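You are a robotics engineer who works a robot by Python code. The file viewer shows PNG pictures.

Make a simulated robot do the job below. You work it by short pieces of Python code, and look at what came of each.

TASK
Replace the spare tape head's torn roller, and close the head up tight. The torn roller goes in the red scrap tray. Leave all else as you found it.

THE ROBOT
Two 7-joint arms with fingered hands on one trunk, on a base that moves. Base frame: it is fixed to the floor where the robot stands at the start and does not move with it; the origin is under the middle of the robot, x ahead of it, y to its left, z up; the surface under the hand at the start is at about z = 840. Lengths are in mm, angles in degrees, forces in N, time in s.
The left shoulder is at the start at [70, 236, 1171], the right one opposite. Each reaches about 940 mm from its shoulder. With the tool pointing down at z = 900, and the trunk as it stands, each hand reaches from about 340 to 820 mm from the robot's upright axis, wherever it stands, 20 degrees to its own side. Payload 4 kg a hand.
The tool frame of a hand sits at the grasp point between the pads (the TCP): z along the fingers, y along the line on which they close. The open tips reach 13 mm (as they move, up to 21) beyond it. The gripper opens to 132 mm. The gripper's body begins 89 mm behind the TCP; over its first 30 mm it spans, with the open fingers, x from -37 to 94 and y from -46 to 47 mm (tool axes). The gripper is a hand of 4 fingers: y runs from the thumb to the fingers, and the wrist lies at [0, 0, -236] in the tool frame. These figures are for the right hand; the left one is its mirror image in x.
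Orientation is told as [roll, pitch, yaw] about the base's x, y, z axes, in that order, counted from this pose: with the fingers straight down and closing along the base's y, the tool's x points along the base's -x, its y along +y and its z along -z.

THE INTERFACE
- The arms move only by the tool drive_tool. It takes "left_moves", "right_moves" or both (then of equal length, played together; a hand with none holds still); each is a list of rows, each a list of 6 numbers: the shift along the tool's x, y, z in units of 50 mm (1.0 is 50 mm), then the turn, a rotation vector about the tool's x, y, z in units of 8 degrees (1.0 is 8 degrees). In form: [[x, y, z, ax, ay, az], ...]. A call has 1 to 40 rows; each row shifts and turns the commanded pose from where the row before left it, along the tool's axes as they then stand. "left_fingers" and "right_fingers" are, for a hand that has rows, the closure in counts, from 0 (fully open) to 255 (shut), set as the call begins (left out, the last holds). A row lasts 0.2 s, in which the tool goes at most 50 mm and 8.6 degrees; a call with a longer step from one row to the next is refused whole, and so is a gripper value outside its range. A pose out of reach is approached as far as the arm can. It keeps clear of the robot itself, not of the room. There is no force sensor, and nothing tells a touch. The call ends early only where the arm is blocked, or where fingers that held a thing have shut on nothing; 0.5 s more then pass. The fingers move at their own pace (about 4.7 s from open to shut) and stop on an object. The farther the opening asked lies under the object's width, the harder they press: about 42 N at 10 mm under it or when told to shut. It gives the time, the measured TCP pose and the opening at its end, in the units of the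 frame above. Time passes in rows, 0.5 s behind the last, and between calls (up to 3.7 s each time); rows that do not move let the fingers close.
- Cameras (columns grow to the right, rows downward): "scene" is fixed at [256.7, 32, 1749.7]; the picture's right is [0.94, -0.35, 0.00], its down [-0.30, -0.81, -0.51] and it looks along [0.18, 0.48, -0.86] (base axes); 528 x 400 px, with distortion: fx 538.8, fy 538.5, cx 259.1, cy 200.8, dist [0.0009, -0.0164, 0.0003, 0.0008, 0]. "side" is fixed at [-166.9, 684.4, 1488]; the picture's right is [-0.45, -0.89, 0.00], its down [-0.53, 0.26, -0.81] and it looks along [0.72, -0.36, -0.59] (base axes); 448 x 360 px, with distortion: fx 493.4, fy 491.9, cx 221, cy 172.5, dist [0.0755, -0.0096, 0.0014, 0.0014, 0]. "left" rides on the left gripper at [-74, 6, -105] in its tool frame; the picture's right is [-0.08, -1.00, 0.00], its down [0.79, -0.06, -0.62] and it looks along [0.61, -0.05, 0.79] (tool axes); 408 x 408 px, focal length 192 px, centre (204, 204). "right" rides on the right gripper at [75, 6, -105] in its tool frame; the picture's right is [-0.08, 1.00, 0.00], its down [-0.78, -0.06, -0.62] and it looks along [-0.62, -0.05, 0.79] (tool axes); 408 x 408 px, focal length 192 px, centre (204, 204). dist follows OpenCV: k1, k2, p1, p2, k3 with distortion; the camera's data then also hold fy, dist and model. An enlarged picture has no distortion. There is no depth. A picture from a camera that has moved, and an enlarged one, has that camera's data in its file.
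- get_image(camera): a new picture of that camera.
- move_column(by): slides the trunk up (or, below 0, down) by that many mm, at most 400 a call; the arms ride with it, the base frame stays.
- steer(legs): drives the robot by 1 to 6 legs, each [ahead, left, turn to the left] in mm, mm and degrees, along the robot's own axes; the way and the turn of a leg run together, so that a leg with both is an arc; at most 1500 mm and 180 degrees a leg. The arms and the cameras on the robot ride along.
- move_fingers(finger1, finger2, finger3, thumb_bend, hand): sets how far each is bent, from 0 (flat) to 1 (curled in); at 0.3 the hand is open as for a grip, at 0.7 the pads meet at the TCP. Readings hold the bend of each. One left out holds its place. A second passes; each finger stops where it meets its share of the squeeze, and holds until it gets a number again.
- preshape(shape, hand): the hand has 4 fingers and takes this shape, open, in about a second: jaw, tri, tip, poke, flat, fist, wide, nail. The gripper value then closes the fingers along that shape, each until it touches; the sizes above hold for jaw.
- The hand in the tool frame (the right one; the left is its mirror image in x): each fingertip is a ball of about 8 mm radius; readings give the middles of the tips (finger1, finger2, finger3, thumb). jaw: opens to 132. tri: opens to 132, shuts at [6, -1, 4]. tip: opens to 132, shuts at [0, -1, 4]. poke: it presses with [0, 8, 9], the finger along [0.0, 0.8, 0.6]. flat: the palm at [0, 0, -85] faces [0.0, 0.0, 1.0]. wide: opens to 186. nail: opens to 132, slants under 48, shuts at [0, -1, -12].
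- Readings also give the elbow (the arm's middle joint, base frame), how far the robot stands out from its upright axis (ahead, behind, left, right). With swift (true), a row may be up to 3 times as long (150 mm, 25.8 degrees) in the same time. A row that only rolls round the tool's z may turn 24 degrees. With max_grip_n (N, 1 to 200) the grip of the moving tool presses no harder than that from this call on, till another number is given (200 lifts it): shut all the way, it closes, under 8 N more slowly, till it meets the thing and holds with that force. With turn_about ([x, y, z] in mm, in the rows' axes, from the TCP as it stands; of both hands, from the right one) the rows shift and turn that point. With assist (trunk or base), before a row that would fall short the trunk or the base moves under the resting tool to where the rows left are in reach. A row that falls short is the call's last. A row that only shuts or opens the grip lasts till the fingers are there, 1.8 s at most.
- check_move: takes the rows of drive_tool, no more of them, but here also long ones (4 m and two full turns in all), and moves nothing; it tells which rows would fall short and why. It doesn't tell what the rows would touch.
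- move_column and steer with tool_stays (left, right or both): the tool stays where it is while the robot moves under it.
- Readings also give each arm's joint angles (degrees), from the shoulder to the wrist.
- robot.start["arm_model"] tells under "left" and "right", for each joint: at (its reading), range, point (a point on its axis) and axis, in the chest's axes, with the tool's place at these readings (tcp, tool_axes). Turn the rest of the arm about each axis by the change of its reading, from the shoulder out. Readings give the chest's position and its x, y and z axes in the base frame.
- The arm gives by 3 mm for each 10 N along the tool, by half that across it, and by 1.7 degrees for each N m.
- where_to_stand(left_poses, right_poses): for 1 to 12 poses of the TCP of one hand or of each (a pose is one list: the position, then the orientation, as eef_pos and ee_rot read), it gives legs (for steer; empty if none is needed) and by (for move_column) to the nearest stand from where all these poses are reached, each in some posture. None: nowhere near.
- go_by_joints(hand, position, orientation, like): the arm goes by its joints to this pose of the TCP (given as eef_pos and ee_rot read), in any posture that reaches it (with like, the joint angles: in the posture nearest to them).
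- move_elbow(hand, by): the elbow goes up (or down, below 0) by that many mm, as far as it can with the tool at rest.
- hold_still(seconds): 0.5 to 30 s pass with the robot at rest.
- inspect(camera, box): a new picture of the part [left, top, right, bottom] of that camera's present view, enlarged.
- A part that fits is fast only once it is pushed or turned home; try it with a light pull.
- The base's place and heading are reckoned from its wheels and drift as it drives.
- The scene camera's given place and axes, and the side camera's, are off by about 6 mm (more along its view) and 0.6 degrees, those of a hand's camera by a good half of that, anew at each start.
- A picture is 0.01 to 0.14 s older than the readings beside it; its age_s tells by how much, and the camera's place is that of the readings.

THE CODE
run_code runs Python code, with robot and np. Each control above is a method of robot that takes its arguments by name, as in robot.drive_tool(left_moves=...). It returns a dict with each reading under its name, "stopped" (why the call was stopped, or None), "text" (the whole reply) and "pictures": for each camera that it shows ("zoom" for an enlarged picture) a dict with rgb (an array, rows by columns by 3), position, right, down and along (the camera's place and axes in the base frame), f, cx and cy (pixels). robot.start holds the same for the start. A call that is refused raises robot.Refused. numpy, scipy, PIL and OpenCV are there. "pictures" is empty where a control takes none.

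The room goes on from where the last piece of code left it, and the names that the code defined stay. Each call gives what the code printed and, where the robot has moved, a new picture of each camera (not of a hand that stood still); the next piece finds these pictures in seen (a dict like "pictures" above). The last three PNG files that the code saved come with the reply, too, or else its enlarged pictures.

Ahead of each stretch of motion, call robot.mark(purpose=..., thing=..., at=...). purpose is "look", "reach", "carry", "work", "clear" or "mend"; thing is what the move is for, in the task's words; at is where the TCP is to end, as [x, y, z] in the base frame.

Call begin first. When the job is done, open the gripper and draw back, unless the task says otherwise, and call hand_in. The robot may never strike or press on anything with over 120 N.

Request:
begin()

```text
The code runs in /workdir/runs/start0.
time: 0.0
left_eef_pos: [361.8, 527.5, 1077.8]
left_ee_rot: [-0.1, 0.2, 0.0]
left_finger_gap: 131.6
left_shape: jaw
left_bend: [0.3, 0.3, 0.3, 0.3]
left_fingertips: [[-22.9, 73.6, 4.8], [0.5, 73.5, 4.9], [22.9, 73.1, 5.2], [0.7, -75.8, 4.9]]
left_joint angles: [6.4, 145.0, -18.8, 111.7, -57.0, 46.6, -156.7]
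left_elbow: [68.4, 444.6, 1451.4]
right_eef_pos: [403.3, 81.2, 1085.8]
right_ee_rot: [-0.1, 0.2, 0.1]
right_finger_gap: 132.1
right_shape: jaw
right_bend: [0.3, 0.3, 0.3, 0.3]
right_fingertips: [[22.9, 73.8, 5.4], [0.2, 74.2, 4.7], [-23.7, 74.2, 5.6], [-0.6, -75.1, 4.5]]
right_joint angles: [129.1, 0.8, -92.0, 96.1, -83.7, 38.6, 96.8]
right_elbow: [337.6, -207.5, 1390.6]
trunk travel left (down, up): [-650.0, 290.0]
robot x, y, heading: [1.2, 2.4, -0.3]
stands out: [463.0, 288.0, 610.0, 293.0]
chest position: [2.1, 2.6, 1170.9]
chest axes: [[1.0, 0.0, -0.0025], [0.0, 1.0, -0.0019], [0.0025, 0.0019, 1.0]]
at 0 s; pictures: scene, right, left, side
```

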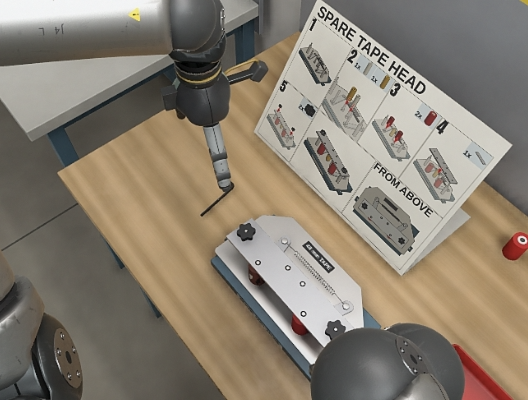

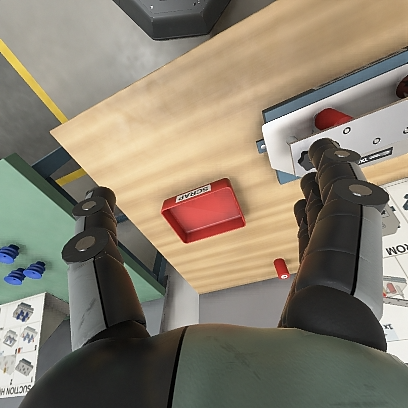

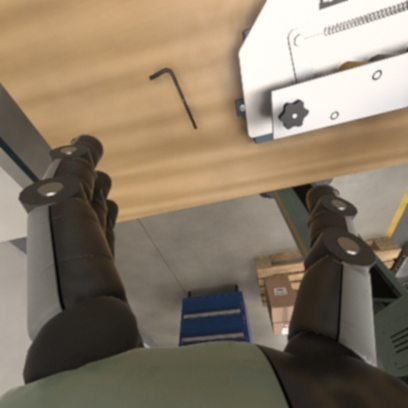

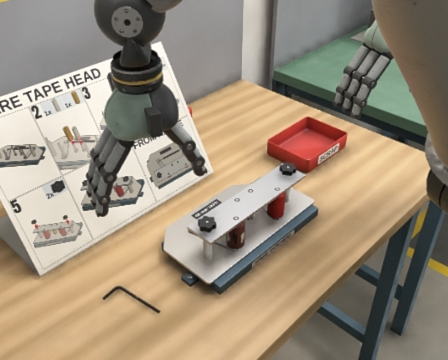

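```python
from PIL import Image
import cv2, json
def sv(p,name,scale=1):
    im=Image.fromarray(p['rgb'] if isinstance(p,dict) else p)
    if scale!=1: im=im.resize((int(im.width*scale),int(im.height*scale)),Image.LANCZOS)
    im.save(name)
print(robot.start.keys())
r=robot.inspect(camera='scene',box=[250,0,400,150]); print(r['text']); z=r['pictures']['zoom']; print(z['rgb'].shape); sv(z,'a.png')
r=robot.inspect(camera='scene',box=[350,70,520,280]); sv(r['pictures']['zoom'],'b.png')
r=robot.inspect(camera='scene',box=[200,200,390,390]); sv(r['pictures']['zoom'],'c.png')
print({k:v for k,v in z.items() if k!='rgb'})
print(robot.start['arm_model'])
```

```text
dict_keys(['stopped', 'text', 'time', 'left_eef_pos', 'left_ee_rot', 'left_finger_gap', 'left_shape', 'left_bend', 'left_fingertips', 'left_joint angles', 'left_elbow', 'right_eef_pos', 'right_ee_rot', 'right_finger_gap', 'right_shape', 'right_bend', 'right_fingertips', 'right_joint angles', 'right_elbow', 'trunk travel left (down, up)', 'robot x, y, heading', 'stands out', 'chest position', 'chest axes', 'pictures', 'arm_model'])
2.66 times; it has an f, cx and cy of its own
(399, 528, 3)
{'position': array([ 256.7,   32. , 1749.7]), 'right': array([ 0.9372, -0.3487,  0.    ]), 'down': array([-0.2995, -0.8052, -0.5118]), 'along': array([ 0.1784,  0.4796, -0.8591]), 'f': 1431.6, 'cx': 88.8, 'cy': 534.2, 'age_s': 0.028}
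{'left': {'at': [6.42, 144.99, -18.8, 111.73, -56.95, 46.58, -156.73], 'range': [[-66.0, 170.0], [-23.0, 147.0], [-147.0, 147.0], [2.0, 144.0], [-84.0, 84.0], [-115.0, 115.0], [-172.0, 172.0]], 'point': [[67.1, 160.0, 0.8], [67.1, 233.3, 0.9], [57.3, 292.9, 85.8], [64.7, 440.3, 281.6], [333.2, 469.4, 200.4], [355.9, 522.0, 146.7], [356.1, 522.1, 91.7]], 'axis': [[0.0, -1.0, -0.0019], [0.9935, -0.0002, 0.1143], [0.0936, -0.5722, -0.8148], [-0.2581, 0.7764, -0.5749], [-0.269, -0.6293, -0.7291], [-0.9185, 0.3953, -0.0023], [-0.0037, -0.0028, 1.0]], 'slides': [False, False, False, False, False, False, False], 'tcp': [356.8, 522.6, -89.6], 'tool_axes': [[-1.0, 0.0003, -0.0037], [0.0003, 1.0, 0.0028], [0.0037, 0.0028, -1.0]]}, 'right': {'at': [129.06, 0.76, -92.02, 96.06, -83.66, 38.58, 96.81], 'range': [[-66.0, 170.0], [-23.0, 147.0], [-147.0, 147.0], [2.0, 144.0], [-84.0, 84.0], [-115.0, 115.0], [-172.0, 172.0]], 'point': [[67.1, -164.5, 0.1], [67.1, -237.8, 0.0], [147.8, -239.3, 65.8], [337.2, -211.4, 219.0], [347.7, 70.3, 215.2], [396.5, 76.3, 154.0], [396.7, 76.4, 99.0]], 'axis': [[0.0, -1.0, -0.0019], [0.632, 0.0015, -0.7749], [0.7749, -0.0144, 0.632], [-0.6313, 0.0338, 0.7748], [0.774, 0.0911, 0.6266], [-0.1188, 0.9929, 0.0024], [0.0036, 0.0028, -1.0]], 'slides': [False, False, False, False, False, False, False], 'tcp': [397.4, 77.0, -82.3], 'tool_axes': [[-1.0, -0.0001, -0.0036], [-0.0002, 1.0, 0.0028], [0.0036, 0.0028, -1.0]]}}
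at 0 s; pictures: a.png, b.png, c.png
```

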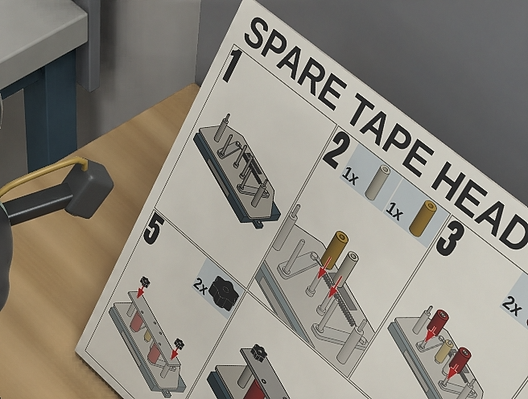

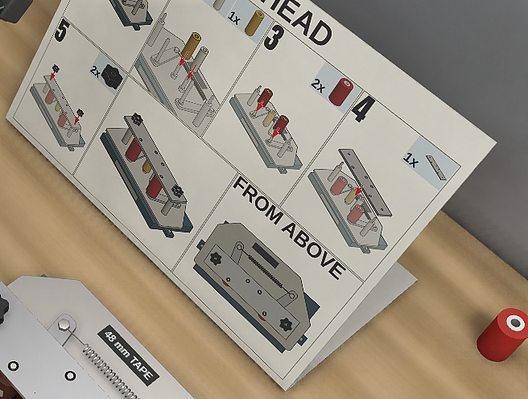

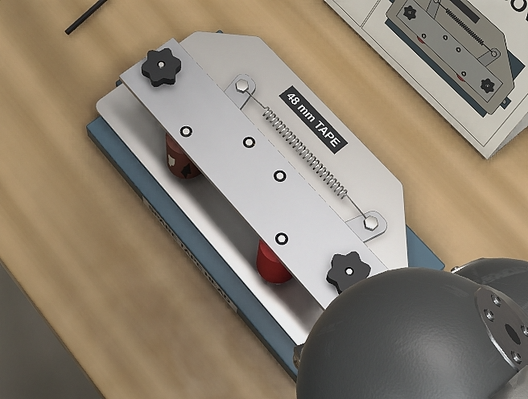

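```python
def zoom(cam,box,name=None,scale=1.8):
    r=robot.inspect(camera=cam,box=box); z=r['pictures']['zoom']
    if name: sv(z,name,scale)
    return z
z=zoom('scene',[260,80,340,160],'a.png')
z=zoom('scene',[310,50,400,150],'b.png')
z=zoom('scene',[365,90,495,210],'c.png')
```

```text
at 0 s; pictures: a.png, b.png, c.png
```

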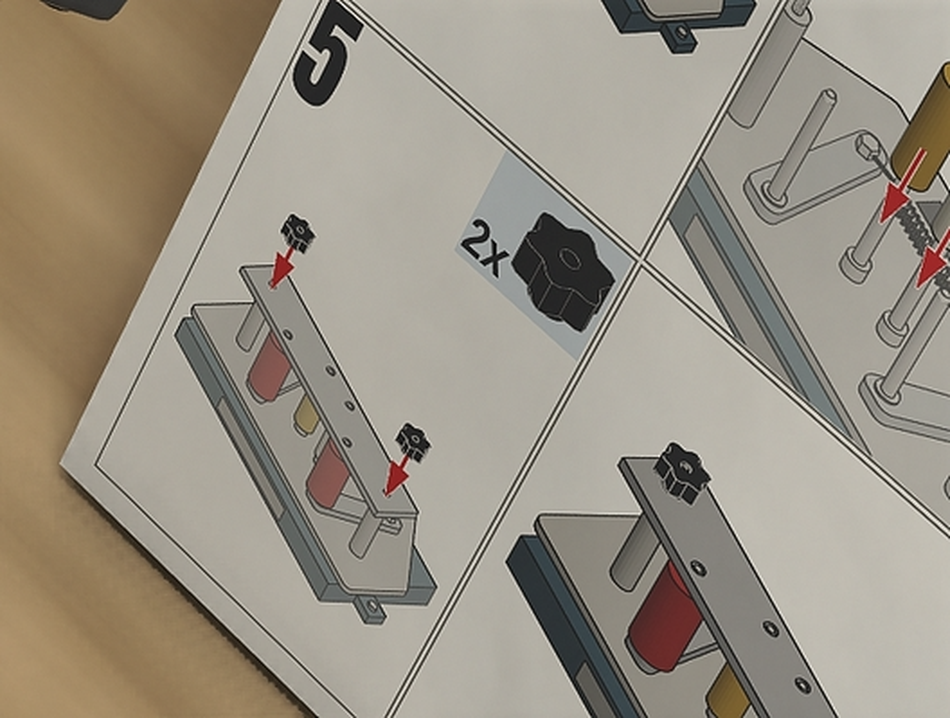

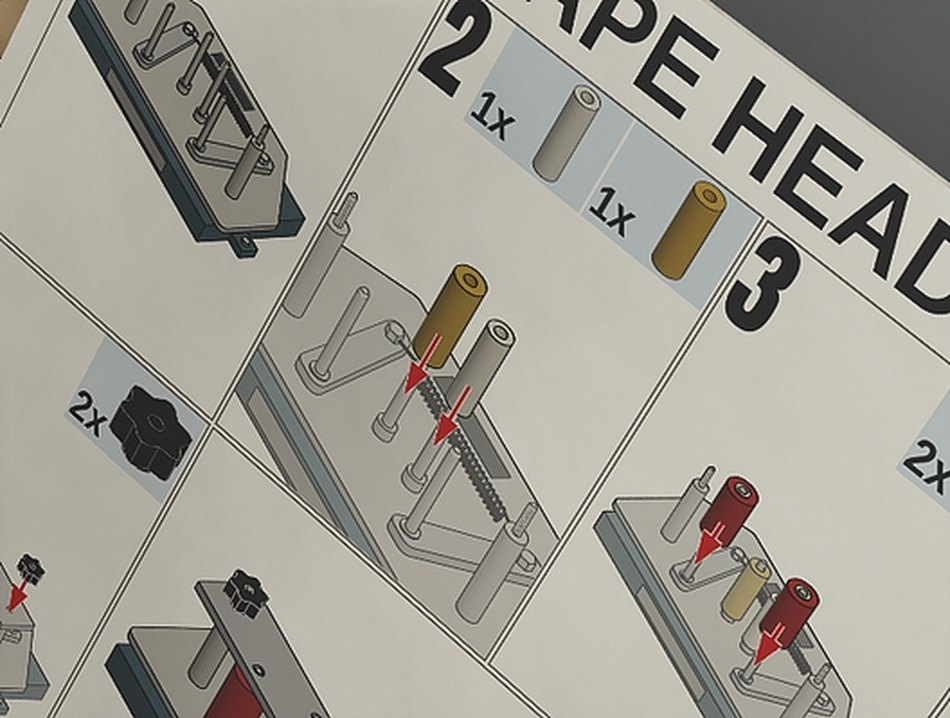

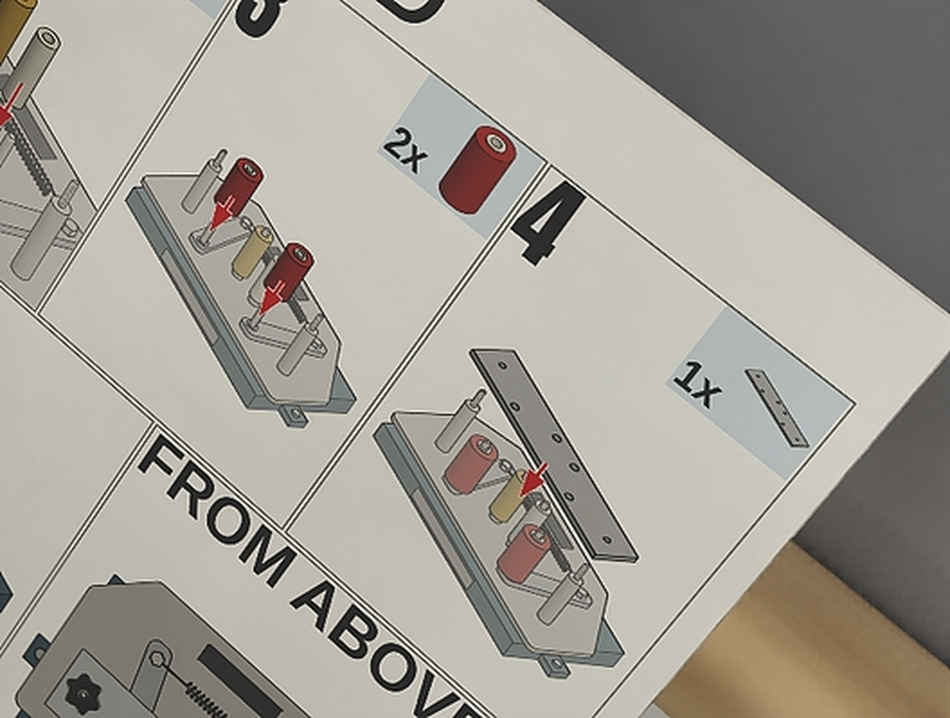

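```python
z=zoom('side',[155,150,330,300],'a.png',2.2)
z=zoom('left',[230,0,408,170],'b.png',2.2)
z=zoom('right',[250,50,408,200],'c.png',2.2)
```

```text
at 0 s; pictures: a.png, b.png, c.png
```

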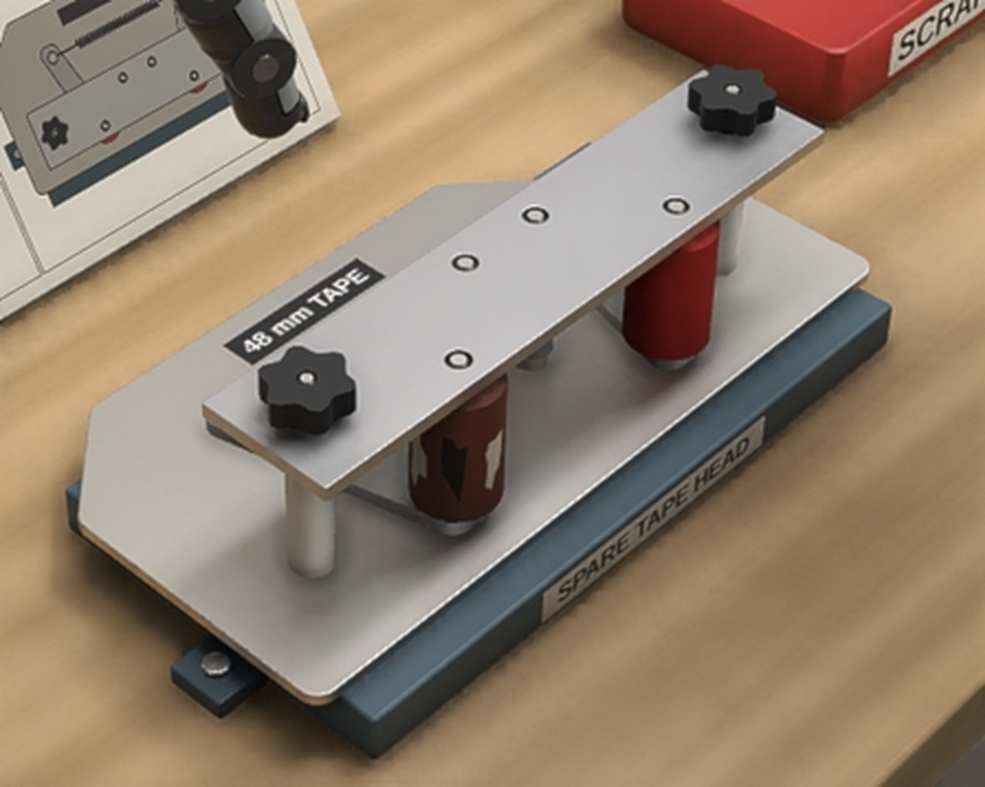

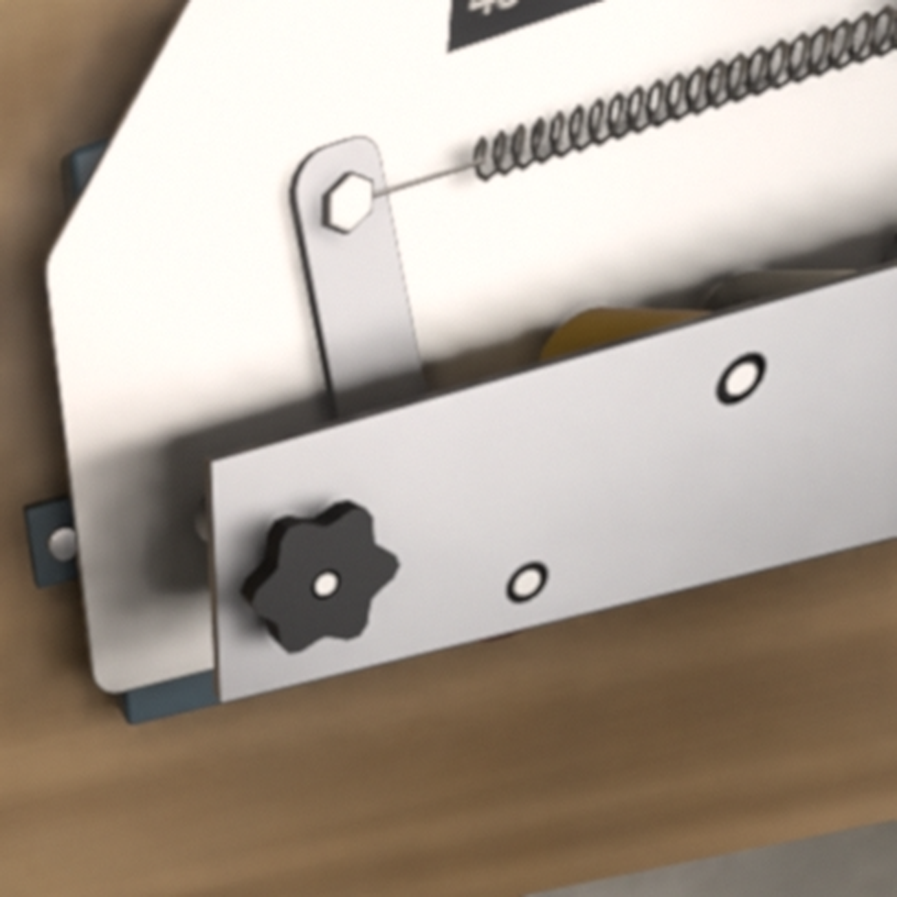

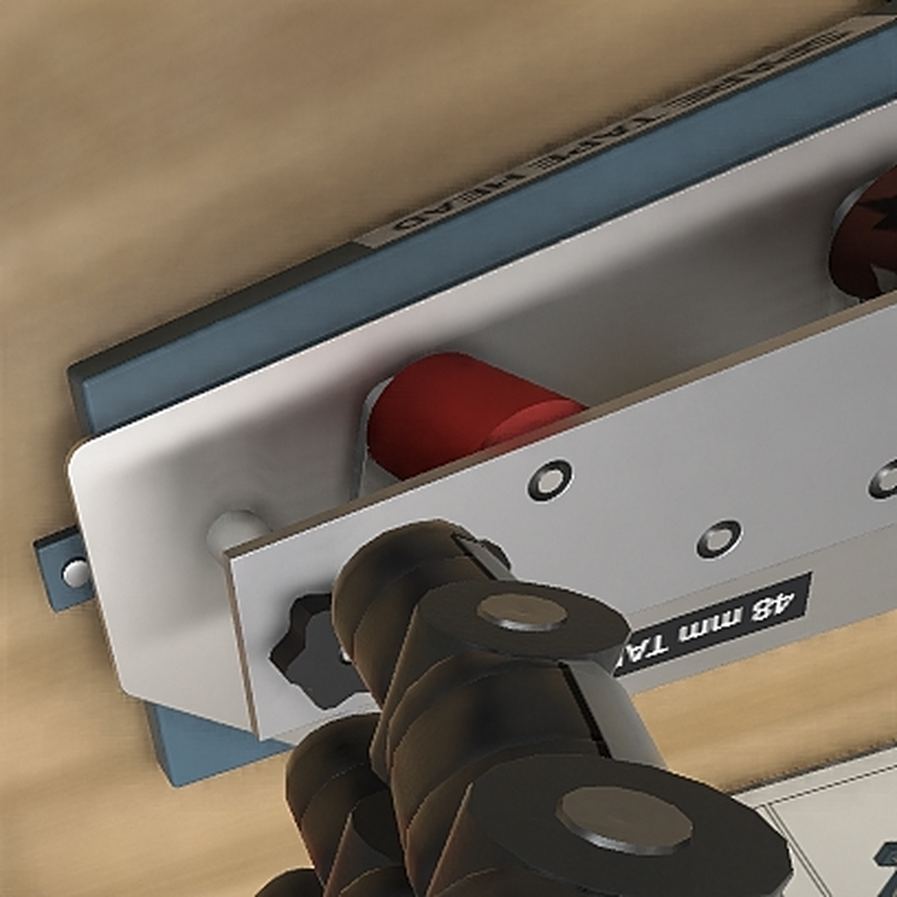

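```python
from scipy.spatial.transform import Rotation as Rot
from scipy.optimize import least_squares
S=robot.start
print({k:{kk:vv for kk,vv in v.items() if kk!='rgb'} for k,v in S['pictures'].items()})
def ray(p,u,v):
    x=(u-p['cx'])/p['f']; y=(v-p['cy'])/p.get('fy',p['f'])
    if p.get('dist') is not None:
        xy=cv2.undistortPoints(np.array([[[x,y]]],float),np.eye(3),np.array(p['dist'],float))[0,0]; x,y=xy
    d=np.array(p['right'])*x+np.array(p['down'])*y+np.array(p['along'])
    return np.array(p['position'],float), d/np.linalg.norm(d)
def proj(p,X):
    d=np.array(X,float)-np.array(p['position'])
    M=np.array([p['right'],p['down'],p['along']],float).T
    c=np.linalg.solve(M,d)
    x,y=c[0]/c[2],c[1]/c[2]
    if p.get('dist') is not None:
        k1,k2,p1,p2,k3=p['dist']; r2=x*x+y*y; s=1+k1*r2+k2*r2**2+k3*r2**3
        x,y=x*s+2*p1*x*y+p2*(r2+2*x*x), y*s+p1*(r2+2*y*y)+2*p2*x*y
    return np.array([p['cx']+p['f']*x,p['cy']+p.get('fy',p['f'])*y])
def tri(rays):
    A=np.zeros((3,3));b=np.zeros(3)
    for o,d in rays:
        P=np.eye(3)-np.outer(d,d);A+=P;b+=P@o
    X=np.linalg.solve(A,b)
    return X,[round(float(np.linalg.norm(np.cross(X-o,d))),1) for o,d in rays]
def onz(p,u,v,z):
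    o,d=ray(p,u,v); return o+d*(z-o[2])/d[2]
def grid(p,name,scale=2,step=50):
    im=cv2.resize(p['rgb'],None,fx=scale,fy=scale,interpolation=cv2.INTER_CUBIC)
    Image.fromarray(im).save(name)
Z={}
Z['sc0']=zoom('scene',[215,205,365,355],'a.png',2)
Z['si0']=zoom('side',[180,155,315,255],'b.png',2)
Z['l0']=zoom('left',[265,30,408,145],'c.png',2)
Z['r0']=zoom('right',[280,90,408,190])
for k in Z: print(k,Z[k]['rgb'].shape,Z[k]['f'],Z[k]['cx'],Z[k]['cy'])
```

```text
{'scene': {'position': array([ 256.7,   32. , 1749.7]), 'right': array([ 0.9372, -0.3487,  0.    ]), 'down': array([-0.2995, -0.8052, -0.5118]), 'along': array([ 0.1784,  0.4796, -0.8591]), 'f': 538.8, 'cx': 259.1, 'cy': 200.8, 'fy': 538.5, 'dist': array([ 0.0009, -0.0164,  0.0003,  0.0008,  0.    ]), 'model': 'radial', 'age_s': 0.028}, 'right': {'position': array([ 329.4,   88.1, 1190.5]), 'right': array([ 0.0776,  0.997 , -0.0013]), 'down': array([ 0.7861, -0.0603,  0.6153]), 'along': array([ 0.6133, -0.0488, -0.7884]), 'f': 191.7, 'cx': 204.0, 'cy': 204.0, 'age_s': 0.044}, 'left': {'position': array([ 437.6,  533.2, 1181.6]), 'right': array([ 7.640e-02, -9.971e-01,  4.000e-04]), 'down': array([-0.7843, -0.0598,  0.6174]), 'along': array([-0.6156, -0.0475, -0.7866]), 'f': 191.7, 'cx': 204.0, 'cy': 204.0, 'age_s': 0.04}, 'side': {'position': array([-166.9,  684.4, 1488. ]), 'right': array([-0.447 , -0.8946,  0.    ]), 'down': array([-0.5278,  0.2637, -0.8074]), 'along': array([ 0.7222, -0.3608, -0.5901]), 'f': 493.4, 'cx': 221.0, 'cy': 172.5, 'fy': 491.9, 'dist': array([ 0.0755, -0.0096,  0.0014,  0.0014,  0.    ]), 'model': 'radial', 'age_s': 0.049}}
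sc0 (399, 528, 3) 1433.2 181.9 -11.3
si0 (358, 448, 3) 1640.6 136.3 71.3
l0 (408, 408, 3) 547.0 -174.0 536.4
r0 (408, 408, 3) 611.2 -242.2 408.0
at 0 s; pictures: a.png, b.png, c.png
```

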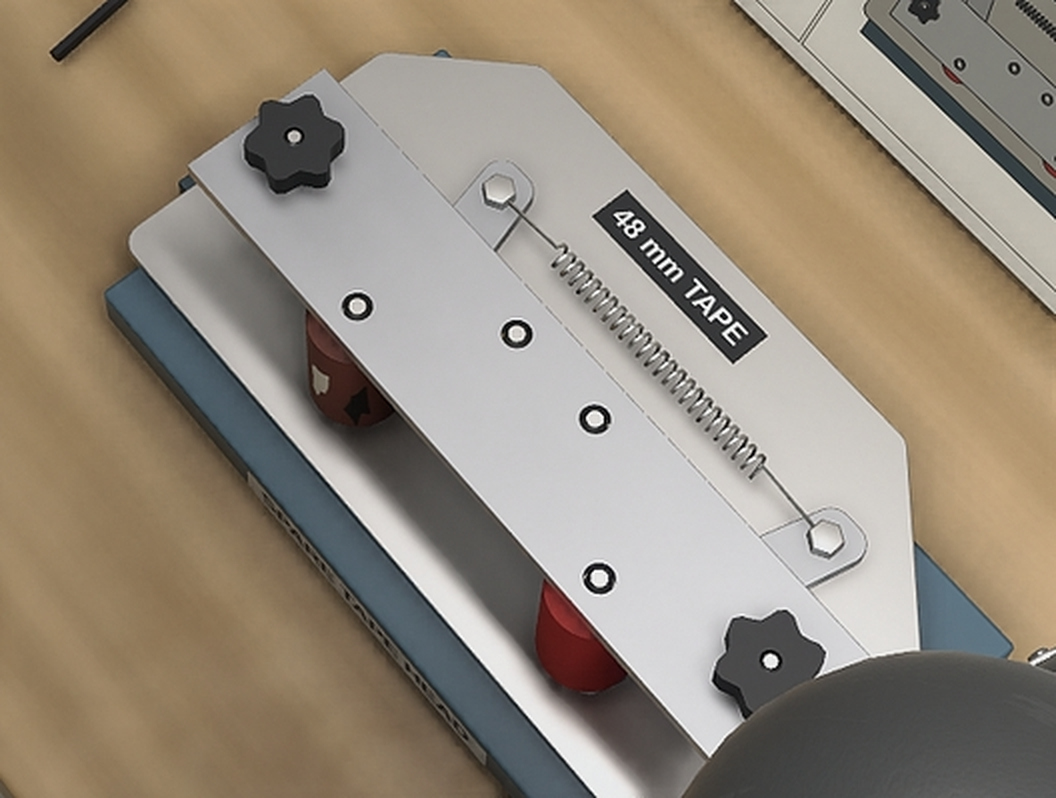

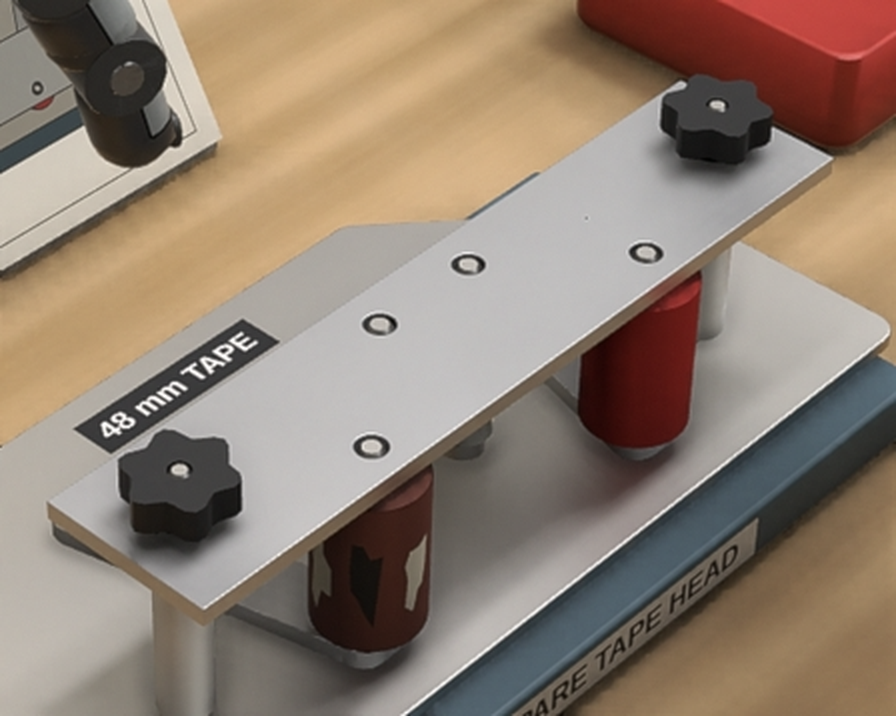

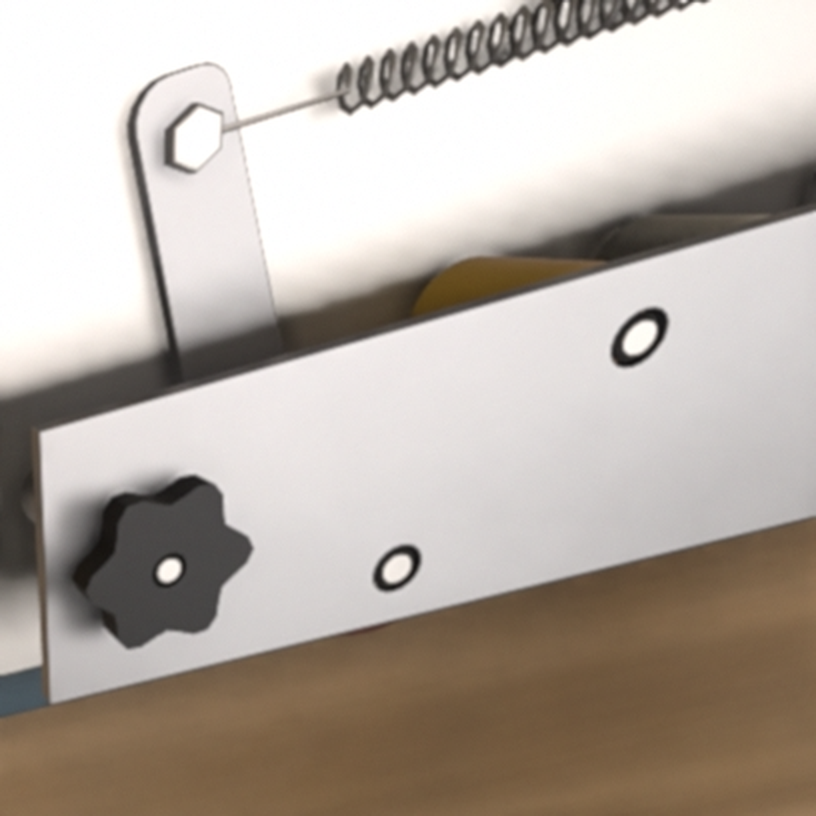

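```python
sv(Z['r0'],'a.png',2)
Z['sc_new']=zoom('scene',[470,210,528,280],'b.png',2)
Z['r_tray']=zoom('right',[150,160,310,300],'c.png',2)
```

```text
at 0 s; pictures: a.png, b.png, c.png
```

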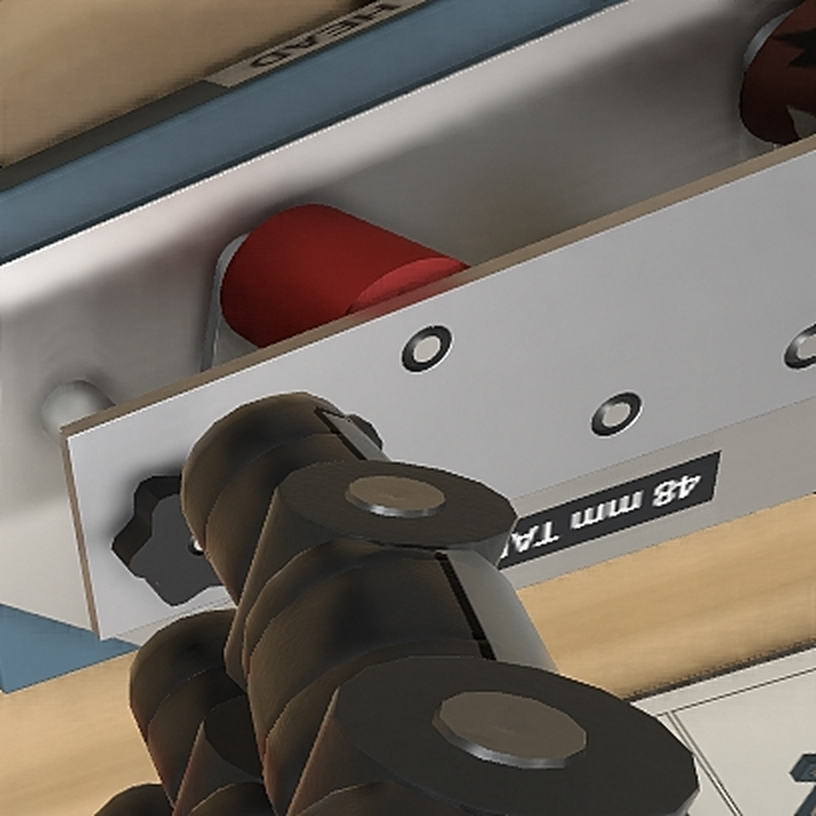

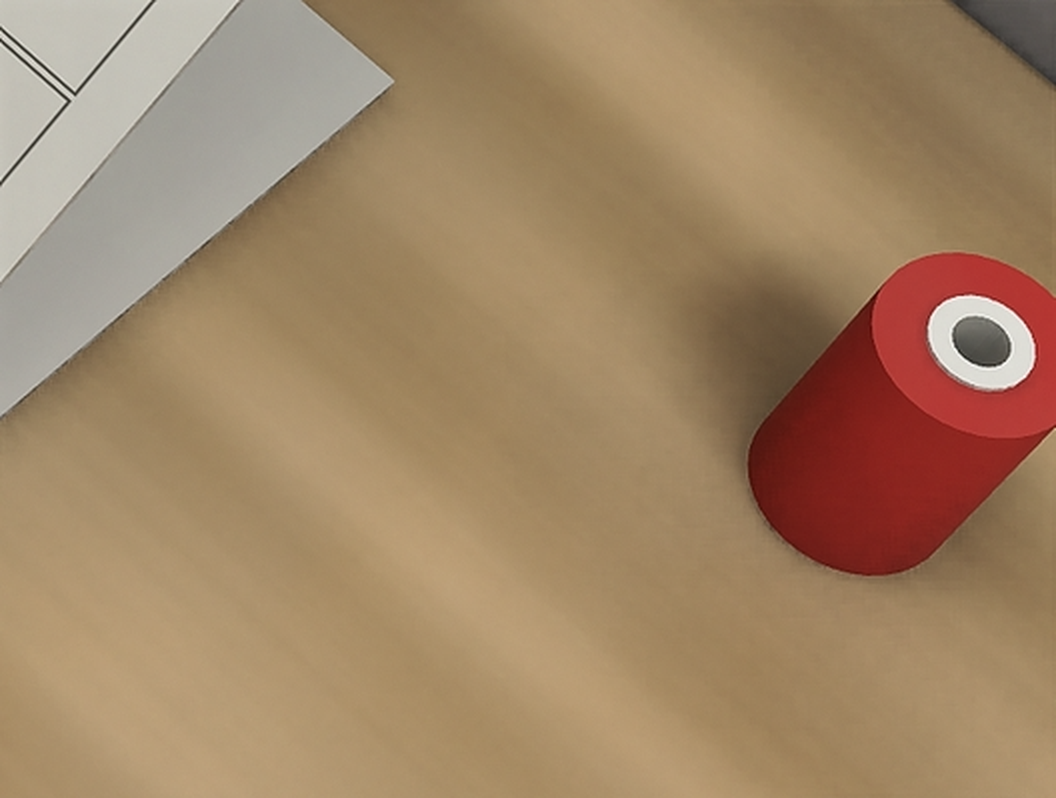

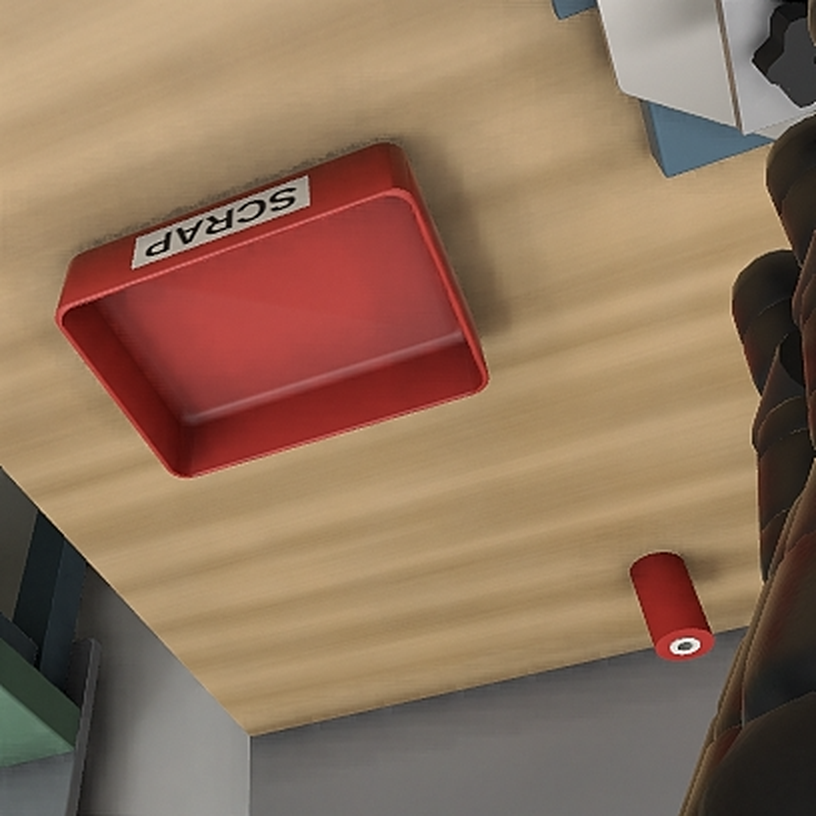

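```python
OBS=[]  # (camname, pic, point, u, v)
def add(cam,pic,d,s=2):
    for k,(u,v) in d.items(): OBS.append((cam,pic,k,u/s,v/s))
add('scene',Z['sc0'],dict(kL=(294,135.5),kR=(771,660),p1=(357.5,306),p2=(516.5,333.5),p3=(595,418.5),p4=(599,578),cLn=(189,166),cLf=(325,69),cRn=(709,757),bL=(499,189),bR=(826,537),
   lab1=(627,190),lab2=(593,216),lab3=(736,365),lab4=(768,337),baseLn=(106,293)))
add('side',Z['si0'],dict(kL=(179.5,469),kR=(717.5,104),p1=(371.5,446),p2=(379.5,323.5),p3=(468,263.5),p4=(646,252),cLn=(204,609),cLf=(48,504),cRn=(832,157),lab1=(75,428),lab4=(245,319),lab3=(279,341)))
add('left',Z['l0'],dict(kL=(170,570),p1=(397,567.5),p2=(640,337),cLn=(51,703),cLf=(40,431),bL=(197,137)))
add('right',Z['r0'],dict(p4=(427,348),p3=(616,413.5),cRn=(69,436),cRf=(101,640),lab2=(720,450),lab1=(713,501)))
add('scene',Z['sc_new'],dict(new=(981,341)))
add('right',Z['r_tray'],dict(new=(685,646)))
names=sorted(set(o[2] for o in OBS))
for n in names:
    rs=[ray(o[1],o[3],o[4]) for o in OBS if o[2]==n]
    if len(rs)>1:
        X,e=tri(rs); print(n,X.round(1),e,[o[0] for o in OBS if o[2]==n])
CAMS=['scene','side','left','right']
CAL={c:np.zeros(6) for c in CAMS}
def cor(cam,p,cal=None):
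    c=CAL[cam] if cal is None else cal
    M=np.array([p['right'],p['down'],p['along']],float).T
    U,_,Vt=np.linalg.svd(M); M=U@Vt
    q=dict(p); q['position']=np.array(p['position'])+M@c[:3]
    M2=M@Rot.from_rotvec(np.radians(c[3:])).as_matrix()
    q['right'],q['down'],q['along']=M2.T
    return q
KNOWN={}
def bundle(verbose=True,extra=None):
    names=[n for n in sorted(set(o[2] for o in OBS)) if n in KNOWN or sum(o[2]==n for o in OBS)>1]
    X0=[KNOWN[n][0] if n in KNOWN else tri([ray(o[1],o[3],o[4]) for o in OBS if o[2]==n])[0] for n in names]
    obs=[o for o in OBS if o[2] in names]
    def res(x):
        cal={c:x[6*i:6*i+6] for i,c in enumerate(CAMS)}
        P={n:x[24+3*i:27+3*i] for i,n in enumerate(names)}
        r=[]
        for cam,p,n,u,v in obs:
            q=cor(cam,p,cal[cam]); dist=np.linalg.norm(P[n]-q['position'])
            r+=list((proj(q,P[n])-[u,v])/p['f']*dist/0.35)
        for c in CAMS:
            k=1 if c in('scene','side') else 0.55
            r+=list(cal[c]/(k*np.array([3.5,3.5,6,.35,.35,.35])))
        for n in names:
            if n in KNOWN: r+=list((P[n]-KNOWN[n][0])/KNOWN[n][1])
        if extra: r+=list(extra(P))
        return np.array(r)
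    s=least_squares(res,np.r_[np.zeros(24),np.ravel(X0)],loss='soft_l1',f_scale=2)
    for i,c in enumerate(CAMS): CAL[c]=s.x[6*i:6*i+6]
    P={n:s.x[24+3*i:27+3*i] for i,n in enumerate(names)}
    sd=np.sqrt(np.diag(np.linalg.inv(s.jac.T@s.jac)))
    if verbose:
        for c in CAMS: print(c,CAL[c].round(2))
        rr=res(s.x)[:2*len(obs)].reshape(-1,2)*.35
        for i,n in enumerate(names): print(n,P[n].round(1),'sd',sd[24+3*i:27+3*i].round(1),[(o[0][:2],round(float(np.linalg.norm(e)),1)) for o,e in zip(obs,rr) if o[2]==n])
    return P
def flat(P):
    g=[P[k][2] for k in('cLn','cLf','cRn')]; h=[P[k][2] for k in ('p1','p2','p3','p4')]; l=[P[k][2] for k in('lab1','lab2','lab3','lab4')]
    return np.r_[(np.array(g)-np.mean(g))/.2,(np.array(h)-np.mean(h))/.2,(np.array(l)-np.mean(l))/.2,(P['kL'][2]-P['kR'][2])/.2]
P=bundle(extra=flat)
```

```text
bL [454.8 421.9 882.4] [4.2, 4.2] ['scene', 'left']
cLf [405.9 458.7 930.5] [3.9, 3.5, 6.5] ['scene', 'side', 'left']
cLn [353.1 440.2 931.3] [4.0, 3.3, 6.2] ['scene', 'side', 'left']
cRn [433.  205.5 932.5] [7.1, 1.8, 6.9] ['scene', 'side', 'right']
kL [385.9 431.1 947.2] [4.1, 3.6, 6.6] ['scene', 'side', 'left']
kR [455.8 229.3 944.3] [2.4, 2.4] ['scene', 'side']
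lab1 [497.5 415.3 862.7] [1.3, 1.1, 0.9] ['scene', 'side', 'right']
lab2 [482.9 411.4 859.9] [0.8, 0.8] ['scene', 'right']
lab3 [506.2 344.4 862.4] [1.7, 1.7] ['scene', 'side']
lab4 [519.9 349.3 863. ] [1.3, 1.3] ['scene', 'side']
new [849.  276.2 884.8] [2.2, 2.2] ['scene', 'right']
p1 [387.  376.4 932.3] [4.0, 3.8, 6.4] ['scene', 'side', 'left']
p2 [429.7 351.2 932.7] [3.7, 4.1, 6.3] ['scene', 'side', 'left']
p3 [441.1 319.  928.3] [2.2, 2.0, 1.3] ['scene', 'side', 'right']
p4 [423.1 272.4 928.7] [2.8, 2.3, 1.3] ['scene', 'side', 'right']
scene [ 5.52  0.47  2.95 -0.08  0.02 -0.46]
side [ 4.89 -1.5   2.54  0.25 -0.01  0.47]
left [-1.64  1.27  2.27  0.01  0.   -0.1 ]
right [ 0.36  0.26  0.78  0.03 -0.23  0.77]
bL [456.9 421.3 877.3] sd [2.  1.7 2.9] [('sc', 0.2), ('le', 0.1)]
cLf [407.4 455.9 933.2] sd [1.8 1.7 2.5] [('sc', 0.1), ('si', 0.4), ('le', 0.3)]
cLn [355.1 437.6 933.2] sd [1.8 1.6 2.5] [('sc', 0.3), ('si', 0.1), ('le', 0.1)]
cRn [437.4 199.3 933.5] sd [1.8 1.6 2.5] [('sc', 10.0), ('si', 1.1), ('ri', 0.6)]
kL [387.8 428.3 948.4] sd [1.8 1.6 2.5] [('sc', 0.4), ('si', 0.2), ('le', 0.2)]
kR [459.3 224.4 948.3] sd [1.9 1.6 2.5] [('sc', 0.2), ('si', 0.5)]
lab1 [500.6 410.2 867.6] sd [2.1 1.7 3. ] [('sc', 0.3), ('si', 0.4), ('ri', 0.2)]
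lab2 [485.6 405.1 867.4] sd [2.1 1.7 3. ] [('sc', 0.3), ('ri', 0.2)]
lab3 [509.5 339.2 867.3] sd [2.1 1.7 3. ] [('sc', 0.4), ('si', 0.4)]
lab4 [523.3 344.1 867.4] sd [2.1 1.7 3. ] [('sc', 0.2), ('si', 0.2)]
new [858.2 275.6 881.5] sd [5.  2.3 4.3] [('sc', 0.2), ('ri', 0.2)]
p1 [388.9 373.7 933.3] sd [1.8 1.6 2.5] [('sc', 0.2), ('si', 0.1), ('le', 0.0)]
p2 [431.5 348.3 933.3] sd [1.8 1.6 2.5] [('sc', 0.1), ('si', 0.2), ('le', 0.1)]
p3 [443.6 314.3 933.2] sd [1.8 1.6 2.5] [('sc', 0.1), ('si', 0.2), ('ri', 0.2)]
p4 [425.5 268.5 933.3] sd [1.8 1.6 2.5] [('sc', 0.9), ('si', 0.1), ('ri', 0.6)]
at 0 s; pictures: none, as the robot has not moved
```

```python
OBS[:]=[o for o in OBS if not(o[0]=='scene' and o[2]=='cRn')]
Z['sc_key']=zoom('scene',[185,175,265,235],'a.png',2)
Z['si_key']=zoom('side',[95,255,225,325],'b.png',2)
Z['l_key']=zoom('left',[140,40,270,160],'c.png',2)
pics=S['pictures']
for nm,cam,pts in [('table','scene',[(57,172),(228,399),(300,32)]),('table','right',[(50,130),(275,0),(199,293)]),('sheet','scene',[(255,133),(402,276),(471,216)]),('table','side',[(245,80),(428,176),(214,359)])]:
    print(nm,cam,[onz(cor(cam,pics[cam]),u,v,838).round(0) for u,v in pts])
print('tray',[onz(cor('right',Z['r_tray']),u/2,v/2,868).round(0) for u,v in [(57,315),(408,186),(490,388),(180,480)]])
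print('base',[onz(cor('right',pics['right']),u,v,300).round(0) for u,v in [(113,0),(155,40),(208,35),(232,0)]])
print(robot.where_to_stand(right_poses=[[423,326,945,0,0,-71],[459,224,950,0,0,0]],left_poses=[[388,428,950,0,0,0],[560,60,900,0,0,0]]))
print(robot.where_to_stand(right_poses=[[423,326,945,0,0,109],[459,224,950,0,0,0]],left_poses=[[388,428,950,0,0,0],[560,60,900,0,0,0],[858,276,880,0,0,0]]))
print(robot.where_to_stand(left_poses=[[858,276,880,0,-30,0]]))
```

```text
table scene [array([ 89., 740., 838.]), array([277., 205., 838.]), array([706., 949., 838.])]
table right [array([ 411., -194.,  838.]), array([284., 185., 838.]), array([1012.,    9.,  838.])]
sheet scene [array([500., 697., 838.]), array([640., 300., 838.]), array([824., 366., 838.])]
table side [array([1029.,   -2.,  838.]), array([ 417., -118.,  838.]), array([225., 497., 838.])]
tray [array([593., -29., 868.]), array([541., 122., 868.]), array([655., 159., 868.]), array([705.,   8., 868.])]
base [array([ 166., -187.,  300.]), array([274., -77., 300.]), array([278., 111., 300.]), array([201., 194., 300.])]
{'stopped': None, 'text': 'legs: None\nby: None', 'legs': None, 'by': None, 'pictures': {}}
{'stopped': None, 'text': 'legs: None\nby: None', 'legs': None, 'by': None, 'pictures': {}}
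{'stopped': None, 'text': 'legs: [[150.0, 0.0, 0.0]]\nby: 0.0', 'legs': [[150.0, 0.0, 0.0]], 'by': 0.0, 'pictures': {}}
at 0 s; pictures: scene, side, a.png, b.png, c.png
```

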